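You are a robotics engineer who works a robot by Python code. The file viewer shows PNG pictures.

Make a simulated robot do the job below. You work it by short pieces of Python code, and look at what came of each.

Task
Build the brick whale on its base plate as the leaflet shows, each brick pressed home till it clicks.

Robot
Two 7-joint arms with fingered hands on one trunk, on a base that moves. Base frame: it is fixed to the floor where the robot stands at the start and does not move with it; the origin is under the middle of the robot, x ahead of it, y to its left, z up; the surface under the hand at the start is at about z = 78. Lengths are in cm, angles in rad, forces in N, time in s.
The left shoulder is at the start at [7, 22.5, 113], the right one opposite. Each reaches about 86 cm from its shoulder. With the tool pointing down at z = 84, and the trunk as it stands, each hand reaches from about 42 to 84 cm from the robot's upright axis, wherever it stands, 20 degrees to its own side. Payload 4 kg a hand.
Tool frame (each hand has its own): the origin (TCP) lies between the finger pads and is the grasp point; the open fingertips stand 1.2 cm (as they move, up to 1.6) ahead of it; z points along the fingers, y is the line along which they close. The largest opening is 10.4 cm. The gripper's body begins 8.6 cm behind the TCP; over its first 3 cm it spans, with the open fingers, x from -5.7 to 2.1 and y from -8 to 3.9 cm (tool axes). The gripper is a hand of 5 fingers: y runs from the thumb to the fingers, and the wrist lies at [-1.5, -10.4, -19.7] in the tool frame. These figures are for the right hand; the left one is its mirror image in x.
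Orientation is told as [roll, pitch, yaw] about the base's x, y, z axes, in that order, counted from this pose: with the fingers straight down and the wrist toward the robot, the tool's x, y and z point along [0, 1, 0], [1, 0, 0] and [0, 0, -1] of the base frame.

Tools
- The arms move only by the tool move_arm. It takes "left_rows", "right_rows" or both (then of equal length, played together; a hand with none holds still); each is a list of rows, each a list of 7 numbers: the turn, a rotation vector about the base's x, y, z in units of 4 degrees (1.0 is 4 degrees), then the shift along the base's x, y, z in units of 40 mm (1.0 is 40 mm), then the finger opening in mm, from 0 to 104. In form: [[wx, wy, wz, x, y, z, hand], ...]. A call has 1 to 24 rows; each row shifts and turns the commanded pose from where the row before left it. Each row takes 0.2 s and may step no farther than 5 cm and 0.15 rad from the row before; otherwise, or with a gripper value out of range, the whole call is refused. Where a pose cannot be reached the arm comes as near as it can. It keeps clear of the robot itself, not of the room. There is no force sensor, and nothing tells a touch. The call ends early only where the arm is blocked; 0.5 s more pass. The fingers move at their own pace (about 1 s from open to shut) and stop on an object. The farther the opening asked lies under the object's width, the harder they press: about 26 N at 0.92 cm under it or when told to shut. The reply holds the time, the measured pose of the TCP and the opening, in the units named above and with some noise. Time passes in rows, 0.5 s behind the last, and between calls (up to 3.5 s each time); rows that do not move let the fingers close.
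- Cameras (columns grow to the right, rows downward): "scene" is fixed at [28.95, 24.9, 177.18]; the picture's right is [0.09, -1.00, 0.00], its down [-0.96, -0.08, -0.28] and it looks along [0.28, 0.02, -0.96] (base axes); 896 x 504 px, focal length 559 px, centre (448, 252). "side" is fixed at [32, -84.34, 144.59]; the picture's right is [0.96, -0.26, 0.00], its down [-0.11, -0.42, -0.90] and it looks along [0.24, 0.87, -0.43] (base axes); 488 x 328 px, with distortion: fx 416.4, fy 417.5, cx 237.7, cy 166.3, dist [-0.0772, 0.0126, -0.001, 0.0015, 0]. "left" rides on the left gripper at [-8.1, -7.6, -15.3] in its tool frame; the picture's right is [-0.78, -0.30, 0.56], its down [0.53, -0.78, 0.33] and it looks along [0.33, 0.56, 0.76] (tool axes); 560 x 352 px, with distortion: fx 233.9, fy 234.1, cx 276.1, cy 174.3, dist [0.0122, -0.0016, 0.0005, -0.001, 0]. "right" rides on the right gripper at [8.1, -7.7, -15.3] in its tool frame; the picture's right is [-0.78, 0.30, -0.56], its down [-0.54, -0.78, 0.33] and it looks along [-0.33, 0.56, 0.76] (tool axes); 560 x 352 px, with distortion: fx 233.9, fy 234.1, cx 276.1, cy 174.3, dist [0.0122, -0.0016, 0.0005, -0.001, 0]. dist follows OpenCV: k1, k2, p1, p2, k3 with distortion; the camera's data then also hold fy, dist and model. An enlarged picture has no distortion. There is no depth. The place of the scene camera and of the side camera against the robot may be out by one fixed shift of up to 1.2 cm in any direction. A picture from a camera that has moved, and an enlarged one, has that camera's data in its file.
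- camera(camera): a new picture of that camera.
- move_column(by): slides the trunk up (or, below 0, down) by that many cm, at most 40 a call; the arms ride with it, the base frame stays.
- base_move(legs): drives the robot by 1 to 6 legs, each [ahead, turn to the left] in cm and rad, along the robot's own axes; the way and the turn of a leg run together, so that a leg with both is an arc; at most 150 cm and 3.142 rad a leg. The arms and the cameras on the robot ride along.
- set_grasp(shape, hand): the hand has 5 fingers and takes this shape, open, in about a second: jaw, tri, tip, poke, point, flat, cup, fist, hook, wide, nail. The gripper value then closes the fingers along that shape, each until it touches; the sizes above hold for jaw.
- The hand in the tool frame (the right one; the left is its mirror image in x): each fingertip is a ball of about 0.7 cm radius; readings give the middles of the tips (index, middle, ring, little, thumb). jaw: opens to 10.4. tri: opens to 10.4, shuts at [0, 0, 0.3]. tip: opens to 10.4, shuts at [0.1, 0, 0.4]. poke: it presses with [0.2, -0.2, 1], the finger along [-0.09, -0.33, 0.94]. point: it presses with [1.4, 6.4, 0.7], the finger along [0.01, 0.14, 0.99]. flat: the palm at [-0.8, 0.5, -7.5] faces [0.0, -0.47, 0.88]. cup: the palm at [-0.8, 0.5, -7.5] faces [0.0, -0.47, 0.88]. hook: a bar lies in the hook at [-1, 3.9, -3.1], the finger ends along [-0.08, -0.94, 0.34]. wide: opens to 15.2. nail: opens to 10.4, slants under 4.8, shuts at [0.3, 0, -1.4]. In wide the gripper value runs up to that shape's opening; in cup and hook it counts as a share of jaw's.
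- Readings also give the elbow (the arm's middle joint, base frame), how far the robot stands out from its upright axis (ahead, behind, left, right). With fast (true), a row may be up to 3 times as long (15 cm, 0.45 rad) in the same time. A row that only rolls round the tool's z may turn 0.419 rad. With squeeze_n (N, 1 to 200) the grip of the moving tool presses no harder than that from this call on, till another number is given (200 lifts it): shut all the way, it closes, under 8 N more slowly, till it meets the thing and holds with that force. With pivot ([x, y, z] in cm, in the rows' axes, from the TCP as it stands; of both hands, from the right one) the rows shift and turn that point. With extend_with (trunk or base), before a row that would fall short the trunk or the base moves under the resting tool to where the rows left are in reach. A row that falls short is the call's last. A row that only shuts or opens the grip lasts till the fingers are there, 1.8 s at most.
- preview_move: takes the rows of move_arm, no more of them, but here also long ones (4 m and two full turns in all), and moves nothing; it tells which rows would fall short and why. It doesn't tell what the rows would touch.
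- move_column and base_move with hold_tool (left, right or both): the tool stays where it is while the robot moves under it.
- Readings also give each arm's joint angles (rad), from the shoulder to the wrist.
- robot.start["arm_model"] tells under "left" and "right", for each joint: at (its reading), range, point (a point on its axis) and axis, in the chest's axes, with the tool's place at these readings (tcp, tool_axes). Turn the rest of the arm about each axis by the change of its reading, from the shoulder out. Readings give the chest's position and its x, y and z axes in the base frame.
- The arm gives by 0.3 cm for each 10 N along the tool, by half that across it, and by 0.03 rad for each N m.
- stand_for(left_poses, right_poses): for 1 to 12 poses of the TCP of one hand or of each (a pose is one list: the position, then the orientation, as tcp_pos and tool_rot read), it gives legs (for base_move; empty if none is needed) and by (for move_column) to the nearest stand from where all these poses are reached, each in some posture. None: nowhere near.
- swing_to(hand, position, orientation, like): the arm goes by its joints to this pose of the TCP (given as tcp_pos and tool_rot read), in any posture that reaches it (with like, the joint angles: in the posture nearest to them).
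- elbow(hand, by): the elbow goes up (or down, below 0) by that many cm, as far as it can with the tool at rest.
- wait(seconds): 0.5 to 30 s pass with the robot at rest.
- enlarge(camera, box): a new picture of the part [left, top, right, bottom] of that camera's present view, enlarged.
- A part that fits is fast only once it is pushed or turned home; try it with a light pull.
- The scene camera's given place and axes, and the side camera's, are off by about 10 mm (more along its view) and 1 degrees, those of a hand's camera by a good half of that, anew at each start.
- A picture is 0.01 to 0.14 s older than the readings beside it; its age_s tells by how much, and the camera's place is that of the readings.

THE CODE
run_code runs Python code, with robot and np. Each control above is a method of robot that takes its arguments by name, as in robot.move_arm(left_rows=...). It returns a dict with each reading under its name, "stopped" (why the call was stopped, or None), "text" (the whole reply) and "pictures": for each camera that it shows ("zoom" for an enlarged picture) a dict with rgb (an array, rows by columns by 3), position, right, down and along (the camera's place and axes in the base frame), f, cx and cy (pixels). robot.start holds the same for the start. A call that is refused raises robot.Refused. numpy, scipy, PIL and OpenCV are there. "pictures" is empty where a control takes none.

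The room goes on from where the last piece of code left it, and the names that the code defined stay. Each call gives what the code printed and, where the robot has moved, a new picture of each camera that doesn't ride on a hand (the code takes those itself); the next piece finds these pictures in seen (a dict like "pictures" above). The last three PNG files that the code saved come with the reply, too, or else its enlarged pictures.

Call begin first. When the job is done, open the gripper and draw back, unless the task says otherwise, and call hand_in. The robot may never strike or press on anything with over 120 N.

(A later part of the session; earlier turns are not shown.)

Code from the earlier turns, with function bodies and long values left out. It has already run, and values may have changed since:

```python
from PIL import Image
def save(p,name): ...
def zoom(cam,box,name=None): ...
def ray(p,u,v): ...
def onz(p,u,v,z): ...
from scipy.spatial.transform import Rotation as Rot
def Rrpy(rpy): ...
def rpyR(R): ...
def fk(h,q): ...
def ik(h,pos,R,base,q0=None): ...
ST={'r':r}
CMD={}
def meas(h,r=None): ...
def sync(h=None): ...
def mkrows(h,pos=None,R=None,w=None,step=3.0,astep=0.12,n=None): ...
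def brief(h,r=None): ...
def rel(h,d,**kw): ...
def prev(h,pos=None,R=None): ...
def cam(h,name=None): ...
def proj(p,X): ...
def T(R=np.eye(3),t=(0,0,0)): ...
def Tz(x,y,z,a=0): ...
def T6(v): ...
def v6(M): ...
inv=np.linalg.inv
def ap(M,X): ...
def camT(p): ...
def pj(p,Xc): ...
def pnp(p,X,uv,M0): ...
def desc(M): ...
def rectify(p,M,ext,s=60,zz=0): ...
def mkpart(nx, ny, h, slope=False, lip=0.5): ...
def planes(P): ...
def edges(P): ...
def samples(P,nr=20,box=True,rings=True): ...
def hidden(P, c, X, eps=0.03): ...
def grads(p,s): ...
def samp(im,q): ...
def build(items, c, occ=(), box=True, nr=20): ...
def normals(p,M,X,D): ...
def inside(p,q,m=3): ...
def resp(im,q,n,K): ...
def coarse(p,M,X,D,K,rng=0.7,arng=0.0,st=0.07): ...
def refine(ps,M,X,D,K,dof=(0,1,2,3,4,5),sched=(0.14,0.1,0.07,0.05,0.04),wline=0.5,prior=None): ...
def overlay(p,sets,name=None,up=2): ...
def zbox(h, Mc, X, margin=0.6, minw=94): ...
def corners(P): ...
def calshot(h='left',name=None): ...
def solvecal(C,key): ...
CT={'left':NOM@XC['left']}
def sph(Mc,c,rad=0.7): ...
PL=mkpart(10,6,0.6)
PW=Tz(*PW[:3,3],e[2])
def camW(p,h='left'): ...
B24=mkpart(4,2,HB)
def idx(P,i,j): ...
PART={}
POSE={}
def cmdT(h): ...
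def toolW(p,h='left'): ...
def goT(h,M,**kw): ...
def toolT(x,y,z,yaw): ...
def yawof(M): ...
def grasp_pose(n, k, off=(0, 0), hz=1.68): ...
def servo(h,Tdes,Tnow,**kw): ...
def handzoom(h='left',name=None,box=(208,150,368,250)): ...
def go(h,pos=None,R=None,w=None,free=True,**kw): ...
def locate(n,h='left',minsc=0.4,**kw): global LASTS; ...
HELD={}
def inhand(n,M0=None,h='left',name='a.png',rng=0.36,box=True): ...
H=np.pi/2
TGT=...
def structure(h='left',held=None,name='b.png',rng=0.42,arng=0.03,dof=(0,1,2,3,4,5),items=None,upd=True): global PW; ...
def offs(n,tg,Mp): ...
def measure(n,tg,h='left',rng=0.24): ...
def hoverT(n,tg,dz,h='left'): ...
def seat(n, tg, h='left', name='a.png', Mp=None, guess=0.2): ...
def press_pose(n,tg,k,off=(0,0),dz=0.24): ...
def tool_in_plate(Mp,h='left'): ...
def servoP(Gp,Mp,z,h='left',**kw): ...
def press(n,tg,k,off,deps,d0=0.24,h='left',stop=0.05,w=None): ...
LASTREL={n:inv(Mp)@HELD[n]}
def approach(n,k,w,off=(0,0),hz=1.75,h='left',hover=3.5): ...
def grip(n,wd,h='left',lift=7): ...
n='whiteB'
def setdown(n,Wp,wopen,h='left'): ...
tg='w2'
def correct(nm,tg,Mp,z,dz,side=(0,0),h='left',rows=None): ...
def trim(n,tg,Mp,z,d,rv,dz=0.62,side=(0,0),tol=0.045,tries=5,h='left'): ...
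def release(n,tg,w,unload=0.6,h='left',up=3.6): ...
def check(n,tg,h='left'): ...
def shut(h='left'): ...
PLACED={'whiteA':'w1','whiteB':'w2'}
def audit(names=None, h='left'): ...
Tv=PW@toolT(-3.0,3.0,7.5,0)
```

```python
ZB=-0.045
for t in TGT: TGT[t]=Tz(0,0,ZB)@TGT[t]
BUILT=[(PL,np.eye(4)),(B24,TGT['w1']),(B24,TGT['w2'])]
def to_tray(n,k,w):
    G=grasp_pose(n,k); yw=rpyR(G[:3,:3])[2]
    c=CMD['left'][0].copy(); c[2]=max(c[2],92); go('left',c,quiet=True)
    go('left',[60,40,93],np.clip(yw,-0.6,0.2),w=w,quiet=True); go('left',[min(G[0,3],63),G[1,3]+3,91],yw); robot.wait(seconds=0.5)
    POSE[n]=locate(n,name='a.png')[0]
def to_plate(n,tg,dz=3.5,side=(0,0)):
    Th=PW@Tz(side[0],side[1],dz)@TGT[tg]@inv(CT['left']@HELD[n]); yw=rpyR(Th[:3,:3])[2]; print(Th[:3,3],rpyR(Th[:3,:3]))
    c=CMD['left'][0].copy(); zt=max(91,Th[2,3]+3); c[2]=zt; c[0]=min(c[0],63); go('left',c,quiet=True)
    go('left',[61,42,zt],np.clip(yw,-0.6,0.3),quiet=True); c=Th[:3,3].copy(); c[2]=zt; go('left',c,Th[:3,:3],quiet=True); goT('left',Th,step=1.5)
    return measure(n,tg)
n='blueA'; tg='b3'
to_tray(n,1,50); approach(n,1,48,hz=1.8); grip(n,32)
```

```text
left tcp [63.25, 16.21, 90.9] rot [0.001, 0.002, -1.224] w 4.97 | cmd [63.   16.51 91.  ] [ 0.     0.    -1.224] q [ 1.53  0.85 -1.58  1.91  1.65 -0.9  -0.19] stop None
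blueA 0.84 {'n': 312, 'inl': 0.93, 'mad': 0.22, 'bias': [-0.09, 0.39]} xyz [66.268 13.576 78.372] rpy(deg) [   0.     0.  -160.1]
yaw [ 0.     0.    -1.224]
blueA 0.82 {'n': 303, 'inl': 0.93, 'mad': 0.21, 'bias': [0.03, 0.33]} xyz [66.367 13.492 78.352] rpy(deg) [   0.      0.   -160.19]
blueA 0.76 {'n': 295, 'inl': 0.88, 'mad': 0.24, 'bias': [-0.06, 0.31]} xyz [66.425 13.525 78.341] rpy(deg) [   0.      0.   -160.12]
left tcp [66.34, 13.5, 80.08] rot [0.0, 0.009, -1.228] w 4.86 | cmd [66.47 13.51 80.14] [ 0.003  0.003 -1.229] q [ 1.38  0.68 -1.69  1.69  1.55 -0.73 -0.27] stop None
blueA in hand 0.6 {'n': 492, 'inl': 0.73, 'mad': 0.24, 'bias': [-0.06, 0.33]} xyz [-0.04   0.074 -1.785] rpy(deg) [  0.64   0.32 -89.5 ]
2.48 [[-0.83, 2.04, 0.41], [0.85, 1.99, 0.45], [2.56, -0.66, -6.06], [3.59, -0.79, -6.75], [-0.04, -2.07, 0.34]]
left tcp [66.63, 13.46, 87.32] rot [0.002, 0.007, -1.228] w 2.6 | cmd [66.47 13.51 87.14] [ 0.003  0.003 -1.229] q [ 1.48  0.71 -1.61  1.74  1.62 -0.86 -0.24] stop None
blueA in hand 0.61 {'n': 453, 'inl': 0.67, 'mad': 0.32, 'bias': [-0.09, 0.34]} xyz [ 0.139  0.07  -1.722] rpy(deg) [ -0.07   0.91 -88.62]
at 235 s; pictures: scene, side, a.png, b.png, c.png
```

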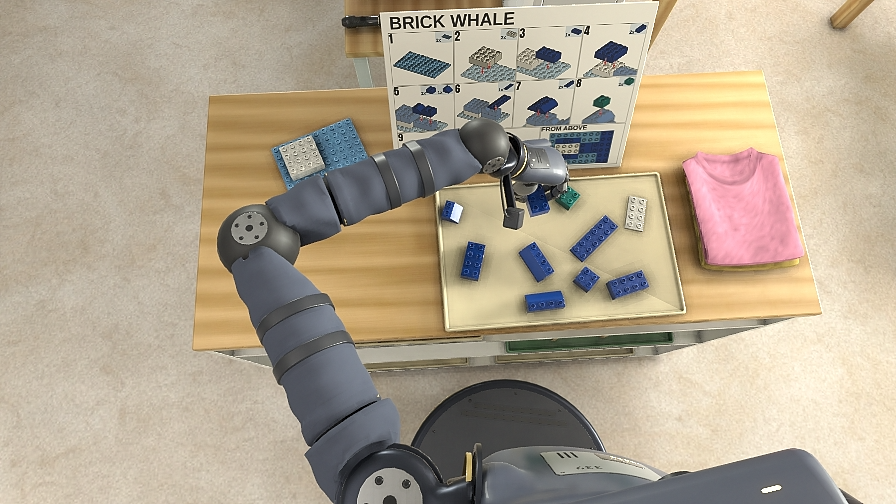

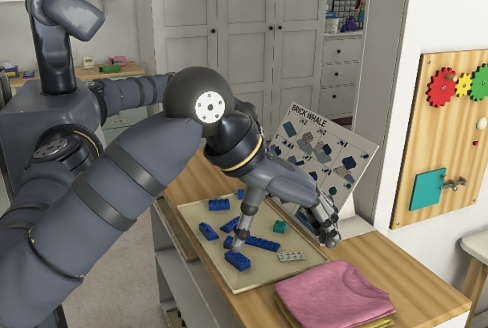

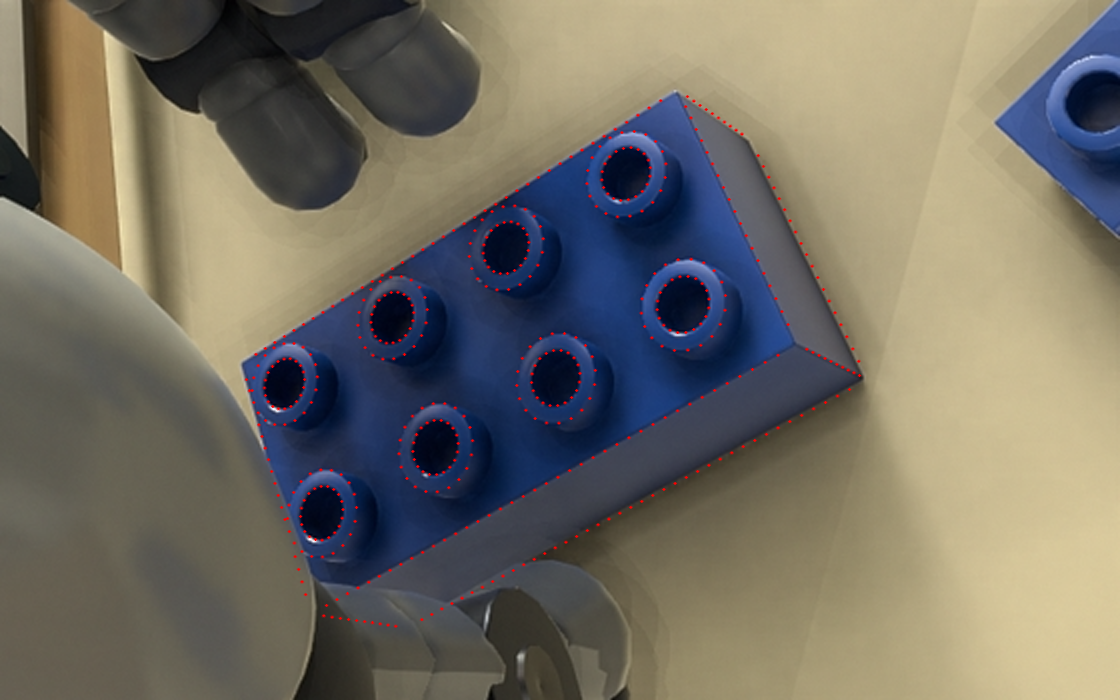

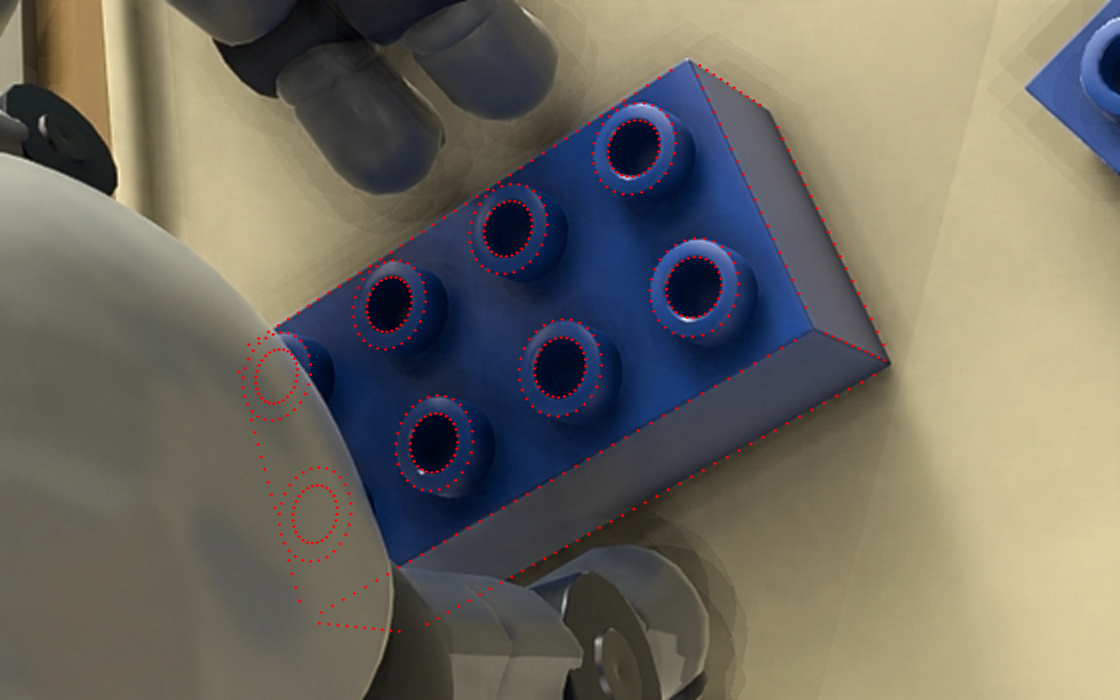

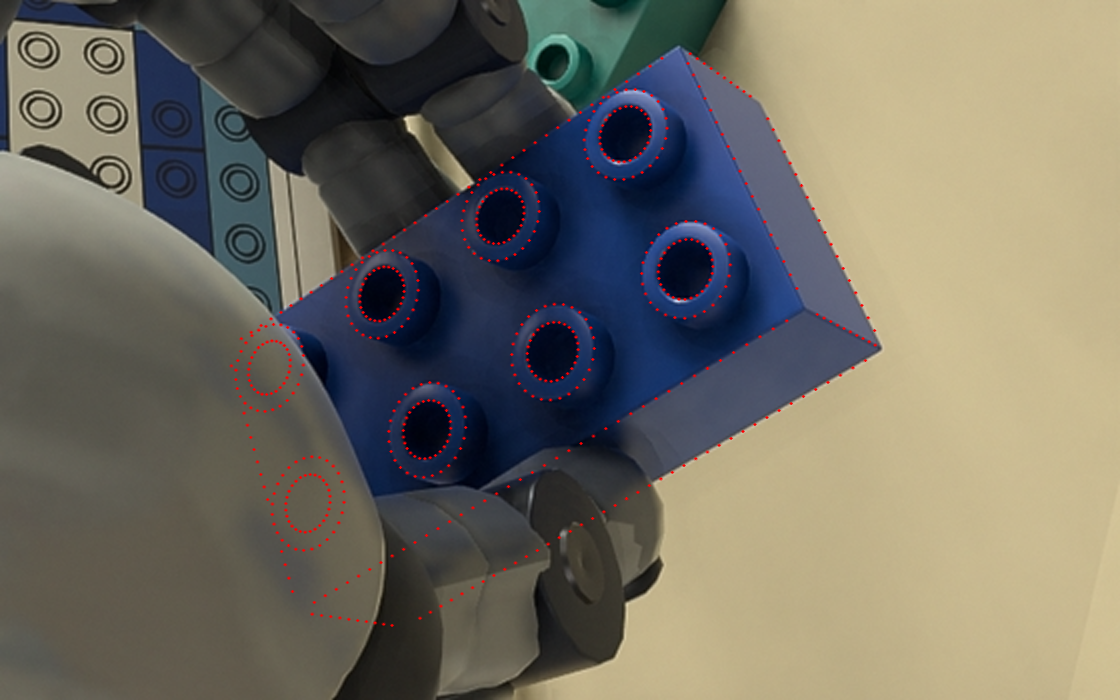

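```python
Mp,z,d,rv=to_plate(n,tg,3.5,(0.4,0))
for dz,side in [(1.3,(0.4,0)),(0.8,(0.1,0)),(0.68,(0.01,0))]:
    correct(n,tg,Mp,z,dz,side); Mp,z,d,rv=measure(n,tg)
Mp,z,d,rv=trim(n,tg,Mp,z,d,rv,dz=0.66,side=(0.0,0))
```

```text
[75.944 49.904 83.75 ] [-0.016 -0.002  0.5  ]
left tcp [76.09, 50.05, 83.92] rot [-0.013, -0.002, 0.5] w 2.6 | cmd [75.94 49.9  83.75] [-0.016 -0.002  0.5  ] q [ 1.4   1.09 -1.62  1.53  0.9  -1.03  1.18] stop None
blueA in hand 0.61 {'n': 455, 'inl': 0.67, 'mad': 0.32, 'bias': [0.02, 0.34]} xyz [ 0.133  0.072 -1.735] rpy(deg) [ -0.31   0.82 -88.67]
structure 0.83 {'n': 644, 'inl': 0.89, 'mad': 0.17, 'bias': [0.04, 0.18]} xyz [74.547 52.936 78.09 ] rpy(deg) [ -0.13  -0.12 -60.  ]
  OFFSET (plate axes) cm [ 0.184 -0.056  3.571] deg [-0.1   0.11  0.04]
blueA in hand 0.62 {'n': 459, 'inl': 0.67, 'mad': 0.32, 'bias': [0.01, 0.32]} xyz [ 0.132  0.071 -1.733] rpy(deg) [ -0.31   0.82 -88.67]
structure 0.79 {'n': 557, 'inl': 0.86, 'mad': 0.18, 'bias': [0.05, 0.15]} xyz [74.458 52.945 78.042] rpy(deg) [ -0.01   0.11 -60.07]
  OFFSET (plate axes) cm [0.336 0.052 1.115] deg [-0.21  0.1   0.07]
blueA in hand 0.62 {'n': 462, 'inl': 0.68, 'mad': 0.32, 'bias': [0.01, 0.33]} xyz [ 0.135  0.075 -1.737] rpy(deg) [ -0.29   0.88 -88.63]
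structure 0.78 {'n': 536, 'inl': 0.83, 'mad': 0.18, 'bias': [0.04, 0.14]} xyz [74.582 52.927 77.97 ] rpy(deg) [  0.    -0.05 -60.11]
  OFFSET (plate axes) cm [ 0.115 -0.07   0.724] deg [ 0.28 -0.04  0.1 ]
blueA in hand 0.62 {'n': 464, 'inl': 0.69, 'mad': 0.33, 'bias': [0.02, 0.32]} xyz [ 0.135  0.076 -1.738] rpy(deg) [ -0.29   0.88 -88.64]
structure 0.77 {'n': 544, 'inl': 0.84, 'mad': 0.18, 'bias': [0.01, 0.17]} xyz [74.419 52.973 78.026] rpy(deg) [ -0.1    0.01 -60.11]
  OFFSET (plate axes) cm [0.07  0.033 0.679] deg [-0.23 -0.14  0.07]
blueA in hand 0.62 {'n': 463, 'inl': 0.69, 'mad': 0.32, 'bias': [0.01, 0.34]} xyz [ 0.135  0.073 -1.736] rpy(deg) [ -0.28   0.85 -88.65]
structure 0.76 {'n': 546, 'inl': 0.85, 'mad': 0.18, 'bias': [0.06, 0.14]} xyz [74.509 52.97  77.925] rpy(deg) [  0.01  -0.05 -60.11]
  OFFSET (plate axes) cm [ 0.041 -0.048  0.659] deg [-0.27 -0.17  0.06]
blueA in hand 0.62 {'n': 464, 'inl': 0.68, 'mad': 0.32, 'bias': [0.01, 0.34]} xyz [ 0.135  0.073 -1.736] rpy(deg) [ -0.27   0.83 -88.66]
structure 0.78 {'n': 542, 'inl': 0.84, 'mad': 0.17, 'bias': [0.03, 0.16]} xyz [74.478 52.863 77.973] rpy(deg) [  0.02  -0.13 -60.13]
  OFFSET (plate axes) cm [ 0.039 -0.042  0.745] deg [-0.21 -0.17  0.06]
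at 249 s; pictures: scene, side, a.png, b.png
```

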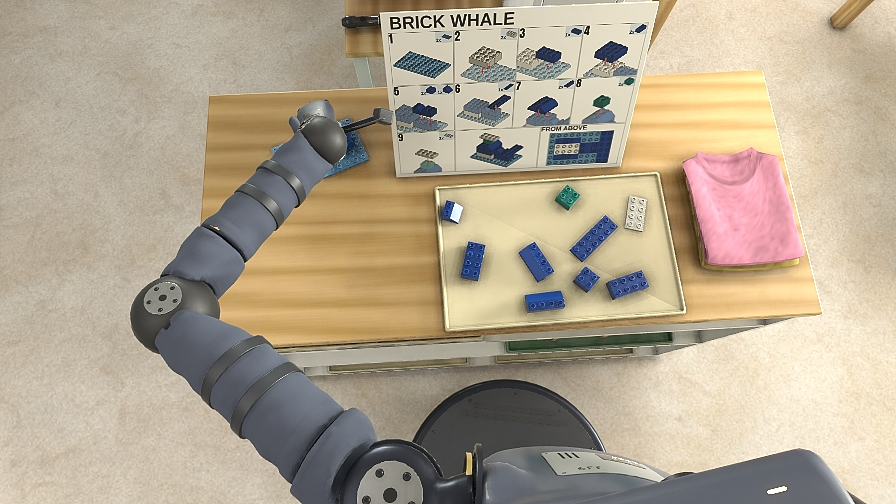

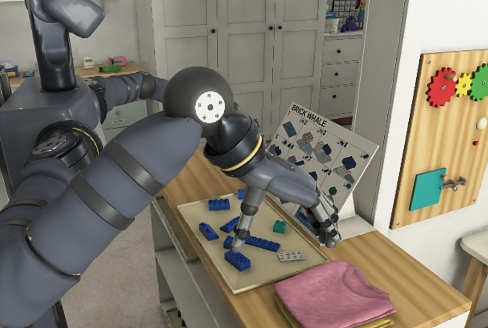

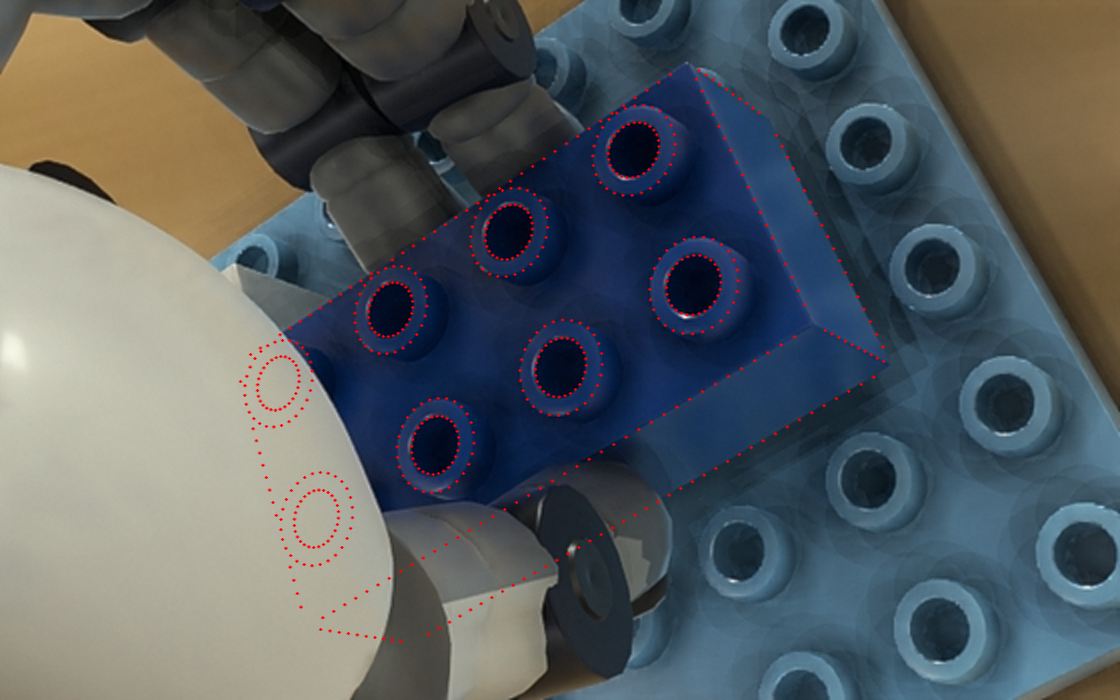

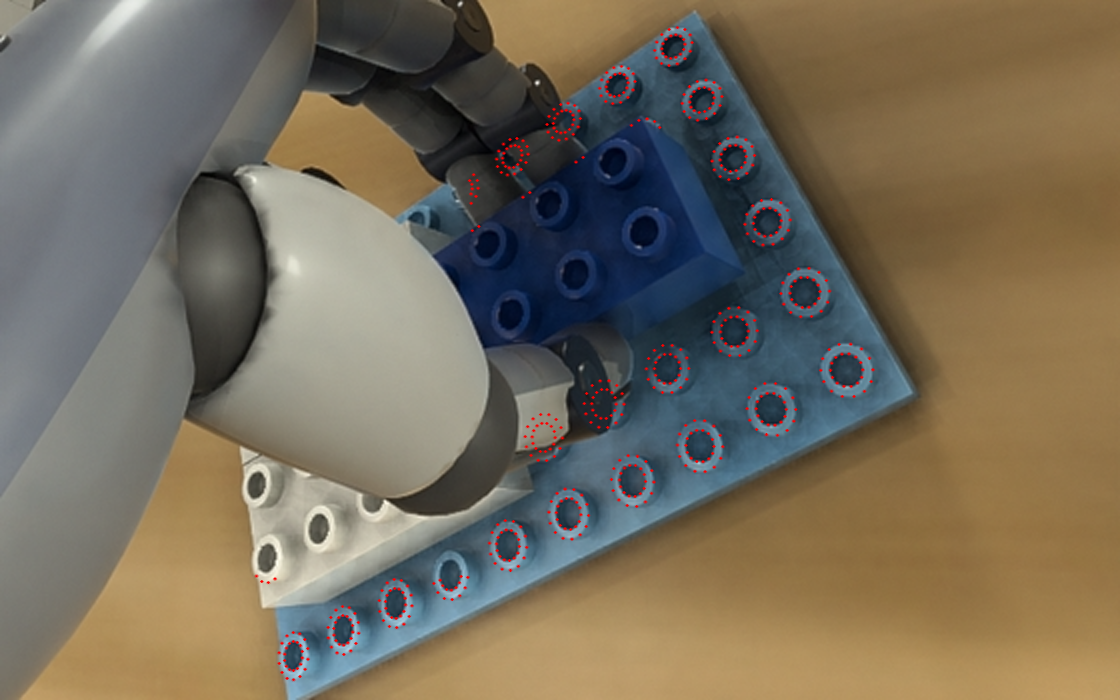

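```python
def insert(n,tg,d,h='left',steps=(0.35,0.35),lim=0.44):
    for s in [d[2]-0.30]+list(steps):
        rel(h,[0,0,-s],n=2,free=False,quiet=True); Mp,z,d,rv=measure(n,tg,h)
        if d[2]>lim+0.03 or np.abs(rv[:2]).max()>3: print('NOT ENTERED'); break
    return Mp,z,d,rv
Mp,z,d,rv=insert(n,tg,d)
assert d[2]<0.4
d,rv=release(n,tg,46); shut()
press(n,tg,1,(0,-0.1),[1.0,1.6,2.1,2.5],d0=0.2,stop=0.025)
```

```text
blueA in hand 0.62 {'n': 465, 'inl': 0.69, 'mad': 0.3, 'bias': [-0.01, 0.32]} xyz [ 0.118  0.088 -1.717] rpy(deg) [  0.46   1.03 -88.72]
structure 0.71 {'n': 545, 'inl': 0.81, 'mad': 0.2, 'bias': [0.04, 0.18]} xyz [74.382 53.021 78.097] rpy(deg) [ -0.03  -0.02 -60.27]
  OFFSET (plate axes) cm [-0.046  0.033  0.334] deg [0.57 0.04 0.21]
blueA in hand 0.62 {'n': 468, 'inl': 0.69, 'mad': 0.3, 'bias': [0.0, 0.31]} xyz [ 0.103  0.088 -1.687] rpy(deg) [  0.22   1.15 -88.74]
structure 0.77 {'n': 550, 'inl': 0.83, 'mad': 0.18, 'bias': [0.03, 0.16]} xyz [74.38  53.024 78.094] rpy(deg) [ -0.05  -0.03 -60.27]
  OFFSET (plate axes) cm [-0.043  0.034  0.311] deg [0.36 0.11 0.2 ]
blueA in hand 0.63 {'n': 470, 'inl': 0.7, 'mad': 0.3, 'bias': [0.03, 0.31]} xyz [ 0.105  0.089 -1.656] rpy(deg) [  0.11   1.25 -88.8 ]
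structure 0.73 {'n': 556, 'inl': 0.84, 'mad': 0.18, 'bias': [0.03, 0.17]} xyz [74.5   52.98  77.972] rpy(deg) [ -0.04  -0.1  -60.24]
  OFFSET (plate axes) cm [-0.046  0.035  0.287] deg [0.43 0.17 0.18]
structure 0.77 {'n': 544, 'inl': 0.83, 'mad': 0.18, 'bias': [0.02, 0.17]} xyz [74.499 52.982 77.971] rpy(deg) [  0.01  -0.09 -60.26]
structure 0.83 {'n': 731, 'inl': 0.86, 'mad': 0.18, 'bias': [0.01, 0.18]} xyz [74.416 52.802 77.974] rpy(deg) [ -0.01  -0.11 -60.32]
blueA in hand 0.82 {'n': 604, 'inl': 0.9, 'mad': 0.25, 'bias': [0.06, 0.33]} xyz [ 0.196  0.083 -5.357] rpy(deg) [  0.31   1.19 -88.83]
  OFFSET (plate axes) cm [-0.044  0.032  0.284] deg [0.34 0.23 0.14]
[[-0.96, 0.24, 0.37], [1.01, 0.01, 0.22], [2.54, -0.59, -6.52], [3.77, -0.59, -7.06], [0.01, -0.08, 0.08]]
structure 0.79 {'n': 724, 'inl': 0.84, 'mad': 0.18, 'bias': [-0.01, 0.18]} xyz [74.415 52.797 77.981] rpy(deg) [ -0.22  -0.21 -60.31]
structure 0.74 {'n': 680, 'inl': 0.81, 'mad': 0.18, 'bias': [-0.0, 0.18]} xyz [74.487 52.76  77.956] rpy(deg) [  0.    -0.08 -60.33]
structure 0.64 {'n': 678, 'inl': 0.73, 'mad': 0.19, 'bias': [0.02, 0.2]} xyz [74.429 52.878 78.042] rpy(deg) [ -0.04  -0.1  -60.28]
blueA in hand 0.27 {'n': 391, 'inl': 0.54, 'mad': 0.37, 'bias': [0.05, 0.42]} xyz [-0.084  0.306 -3.408] rpy(deg) [ -2.13   4.   -90.04]
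  OFFSET (plate axes) cm [-0.049  0.036  0.197] deg [-1.56  3.32  0.07]
dep 1.0 tool [3.416 0.087 4.164] chest [13.5, 7.22, 112.83] [[-0.82, 0.06, 0.26], [1.01, 0.01, 0.22]] [-0.07, -0.1, -0.02]
structure 0.82 {'n': 631, 'inl': 0.87, 'mad': 0.18, 'bias': [0.02, 0.19]} xyz [74.411 52.921 77.982] rpy(deg) [ -0.12  -0.12 -60.29]
blueA in hand 0.42 {'n': 397, 'inl': 0.55, 'mad': 0.36, 'bias': [0.05, 0.27]} xyz [-0.119  0.338 -3.385] rpy(deg) [ -0.62   4.19 -90.07]
  OFFSET (plate axes) cm [-0.044  0.037  0.154] deg [ 0.14  3.26 -0.04]
dep 1.6 tool [3.439 0.111 4.101] chest [13.52, 7.24, 113.08] [[-0.8, -0.05, 0.36], [1.01, 0.01, 0.22]] [0.07, 0.06, 0.09]
structure 0.83 {'n': 628, 'inl': 0.88, 'mad': 0.17, 'bias': [0.0, 0.19]} xyz [74.449 52.761 78.041] rpy(deg) [ -0.07  -0.06 -60.33]
blueA in hand 0.43 {'n': 404, 'inl': 0.56, 'mad': 0.37, 'bias': [0.06, 0.35]} xyz [-0.197  0.363 -3.349] rpy(deg) [ -0.58   4.17 -90.11]
  OFFSET (plate axes) cm [-0.044  0.034  0.142] deg [0.58 3.03 0.03]
dep 2.1 tool [3.452 0.163 4.056] chest [13.37, 7.18, 113.07] [[-0.76, -0.1, 0.24], [1.01, 0.01, 0.22]] [0.07, 0.06, 0.09]
structure 0.83 {'n': 642, 'inl': 0.89, 'mad': 0.17, 'bias': [0.02, 0.18]} xyz [74.45  52.901 78.089] rpy(deg) [ -0.12  -0.11 -60.36]
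blueA in hand 0.43 {'n': 434, 'inl': 0.61, 'mad': 0.35, 'bias': [0.07, 0.35]} xyz [-0.35   0.236 -3.351] rpy(deg) [ -0.82   1.72 -90.12]
  OFFSET (plate axes) cm [-0.043  0.038 -0.025] deg [0.47 0.52 0.07]
dep 2.5 tool [3.323 0.314 3.893] chest [13.32, 7.13, 112.97] [[-0.74, -0.24, 0.23], [1.01, 0.01, 0.22]] [0.07, 0.06, 0.09]
at 269 s; pictures: scene, side, b.png, a.png
```

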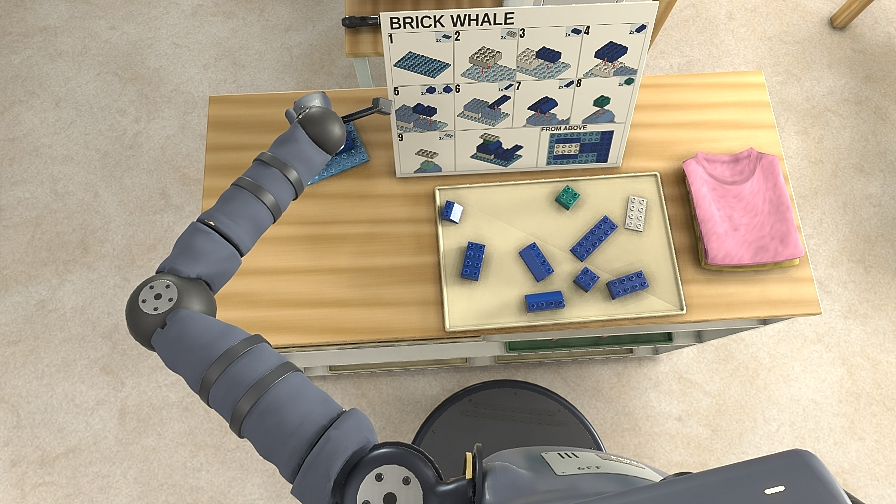

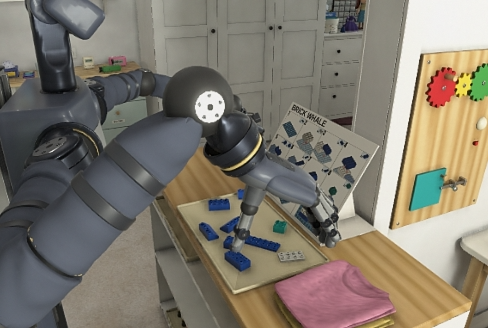

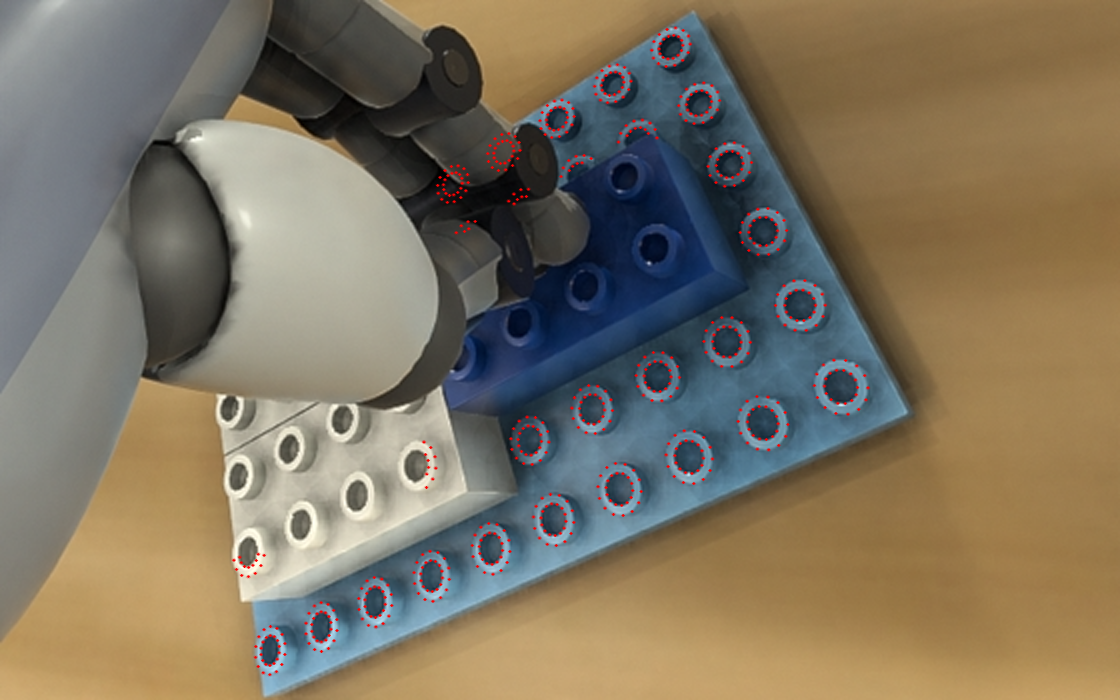

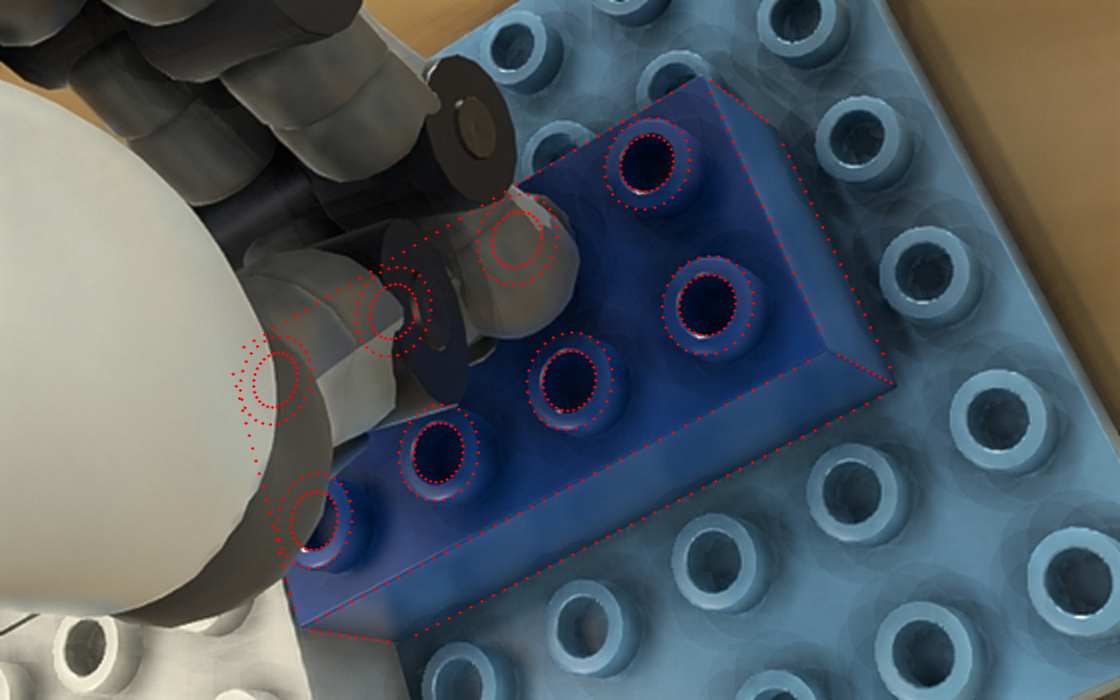

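```python
def view(pos=(-3,2,9),yaw=H,names=None):
    c=CMD['left'][0].copy(); Tv=PW@toolT(*pos,yaw); c[2]=max(c[2]+1.5,Tv[2,3]); go('left',c,quiet=True); goT('left',Tv,w=70,quiet=True); robot.wait(seconds=0.7); return audit(names)
PLACED[n]=tg; BUILT.append((PART[n],TGT[tg]))
view((-4,2,8)); import shutil; shutil.copy('a.png','d.png')
n='blueB'; tg='b4a'
to_tray(n,2,80); approach(n,2,80,hz=1.8); grip(n,64); Image.open('d.png').save('d.png')
```

```text
plate 0.9 {'n': 990, 'inl': 0.91, 'mad': 0.18, 'bias': [-0.02, 0.18]} xyz [74.401 52.968 78.084] rpy(deg) [  0.18   0.04 -60.3 ]
   whiteA w1 d [-0.022  0.014 -0.014] deg [-0.03  0.17  0.06] 556 0.95
   whiteB w2 d [-0.006  0.001  0.015] deg [-0.13  0.04 -0.04] 544 0.83
   blueA b3 d [0.013 0.045 0.013] deg [ 0.84 -0.39 -0.11] 584 0.92
left tcp [56.38, 25.42, 90.85] rot [0.001, 0.001, -0.107] w 7.85 | cmd [56.37 25.56 91.  ] [ 0.     0.    -0.112] q [ 1.47  1.09 -1.58  2.46  0.84 -1.37  1.34] stop None
blueB 0.88 {'n': 315, 'inl': 0.98, 'mad': 0.13, 'bias': [-0.02, 0.08]} xyz [56.146 22.56  78.351] rpy(deg) [  0.     0.   172.68]
yaw [ 0.    -0.    -0.128]
blueB 0.81 {'n': 294, 'inl': 0.9, 'mad': 0.15, 'bias': [0.08, 0.07]} xyz [56.268 22.544 78.298] rpy(deg) [ -0.     0.   172.63]
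blueB 0.79 {'n': 290, 'inl': 0.89, 'mad': 0.16, 'bias': [0.08, 0.02]} xyz [56.224 22.532 78.369] rpy(deg) [ -0.     0.   172.75]
left tcp [56.1, 22.43, 80.08] rot [-0.006, 0.001, -0.132] w 7.85 | cmd [56.19 22.5  79.97] [-0.005 -0.001 -0.134] q [ 1.22  0.96 -1.73  2.34  0.46 -1.27  1.47] stop None
blueB in hand 0.76 {'n': 534, 'inl': 0.79, 'mad': 0.23, 'bias': [0.14, 0.11]} xyz [ 0.075  0.229 -1.692] rpy(deg) [  -0.75    0.09 -179.67]
5.41 [[-0.93, 3.62, 0.38], [0.95, 3.58, 0.38], [2.48, -0.62, -5.98], [3.58, -0.68, -6.52], [0.04, -3.65, 0.24]]
left tcp [56.18, 22.72, 87.0] rot [-0.006, 0.001, -0.132] w 5.66 | cmd [56.19 22.5  86.97] [-0.005 -0.001 -0.134] q [ 1.41  1.   -1.65  2.43  0.72 -1.36  1.42] stop None
blueB in hand 0.77 {'n': 532, 'inl': 0.77, 'mad': 0.26, 'bias': [0.11, 0.12]} xyz [ 0.086  0.239 -1.724] rpy(deg) [  -1.75    0.04 -179.67]
at 287 s; pictures: scene, side, b.png, c.png, d.png
```

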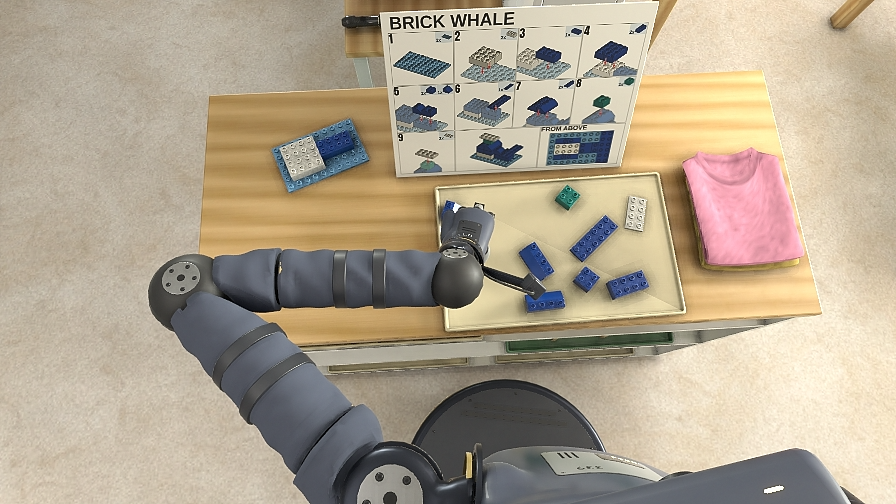

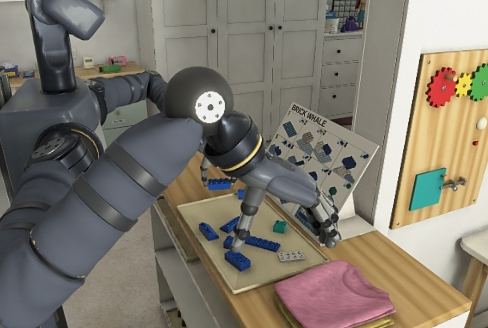

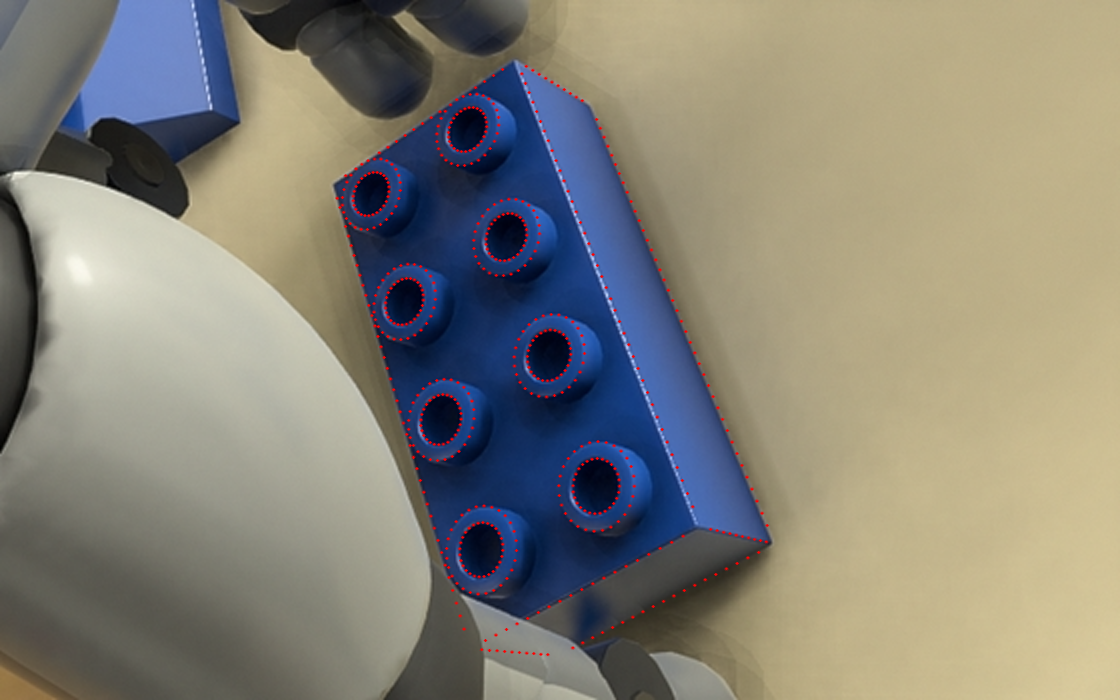

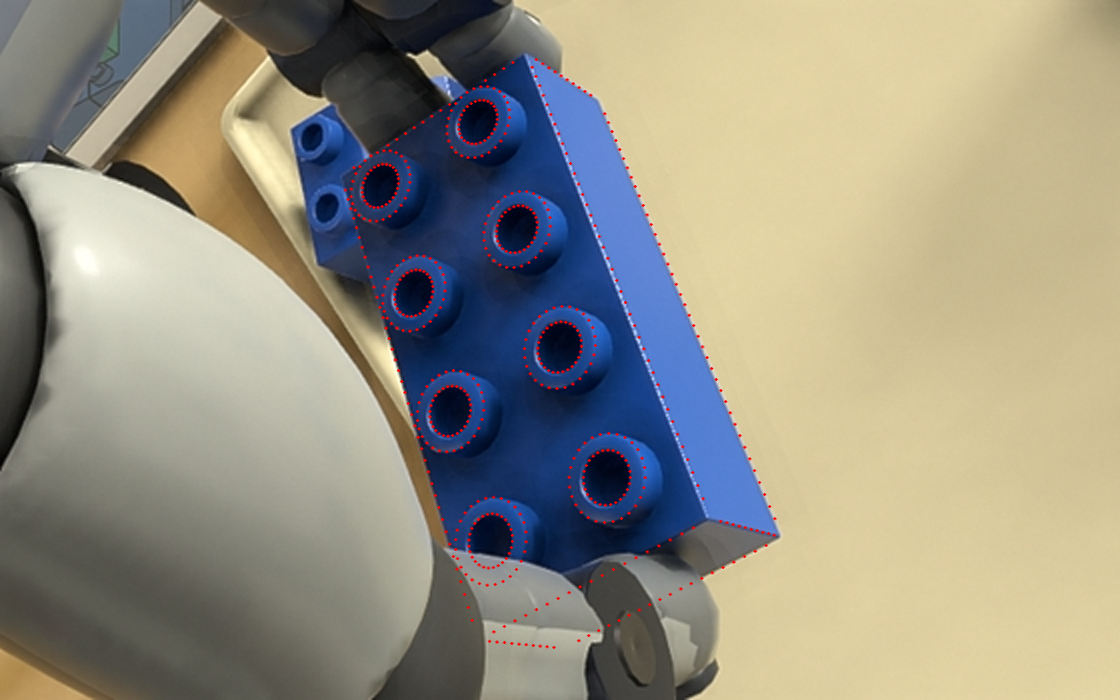

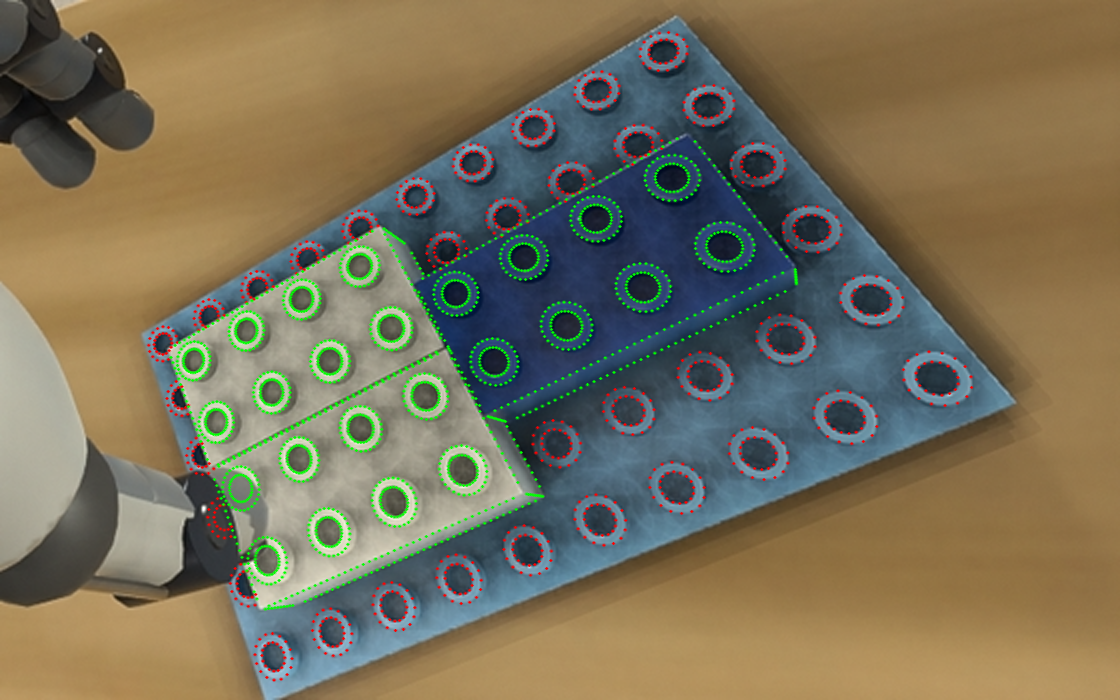

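```python
HELD[n]=HELD[n]@Tz(0,0,0,np.pi)
Mp,z,d,rv=to_plate(n,tg,2.5)
for dz,side in [(1.0,(0,0)),(0.7,(0,0))]:
    correct(n,tg,Mp,z,dz,side); Mp,z,d,rv=measure(n,tg)
Mp,z,d,rv=trim(n,tg,Mp,z,d,rv,dz=0.66,side=(0.0,0))
```

```text
[72.093 56.869 84.794] [-0.031  0.001  0.512]
left tcp [72.19, 56.88, 84.8] rot [-0.03, 0.002, 0.514] w 5.65 | cmd [72.09 56.87 84.79] [-0.031  0.001  0.512] q [ 1.35  1.28 -1.55  1.56  0.96 -0.96  1.05] stop None
blueB in hand 0.73 {'n': 550, 'inl': 0.77, 'mad': 0.23, 'bias': [0.07, 0.11]} xyz [ 0.101  0.239 -1.746] rpy(deg) [ 1.67 -0.09  0.32]
structure 0.91 {'n': 1205, 'inl': 0.93, 'mad': 0.19, 'bias': [-0.05, 0.11]} xyz [74.326 52.831 78.061] rpy(deg) [ -0.08   0.14 -60.33]
  OFFSET (plate axes) cm [0.081 0.091 2.486] deg [0.23 0.05 0.05]
blueB in hand 0.69 {'n': 552, 'inl': 0.77, 'mad': 0.24, 'bias': [0.06, 0.14]} xyz [ 0.088  0.226 -1.759] rpy(deg) [ 0.65 -0.04 -0.39]
structure 0.9 {'n': 1149, 'inl': 0.94, 'mad': 0.2, 'bias': [-0.03, 0.1]} xyz [74.364 52.87  78.006] rpy(deg) [ -0.09   0.05 -60.41]
  OFFSET (plate axes) cm [ 0.035 -0.008  1.132] deg [ 0.15 -1.   -0.64]
blueB in hand 0.7 {'n': 554, 'inl': 0.78, 'mad': 0.23, 'bias': [0.04, 0.14]} xyz [ 0.093  0.23  -1.766] rpy(deg) [ 0.65 -0.09 -0.41]
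structure 0.91 {'n': 1148, 'inl': 0.94, 'mad': 0.21, 'bias': [-0.05, 0.13]} xyz [74.374 52.893 78.085] rpy(deg) [ -0.1    0.16 -60.27]
  OFFSET (plate axes) cm [-0.04  -0.012  0.709] deg [-0.33 -0.23 -0.14]
at 297 s; pictures: scene, side, a.png, b.png
```

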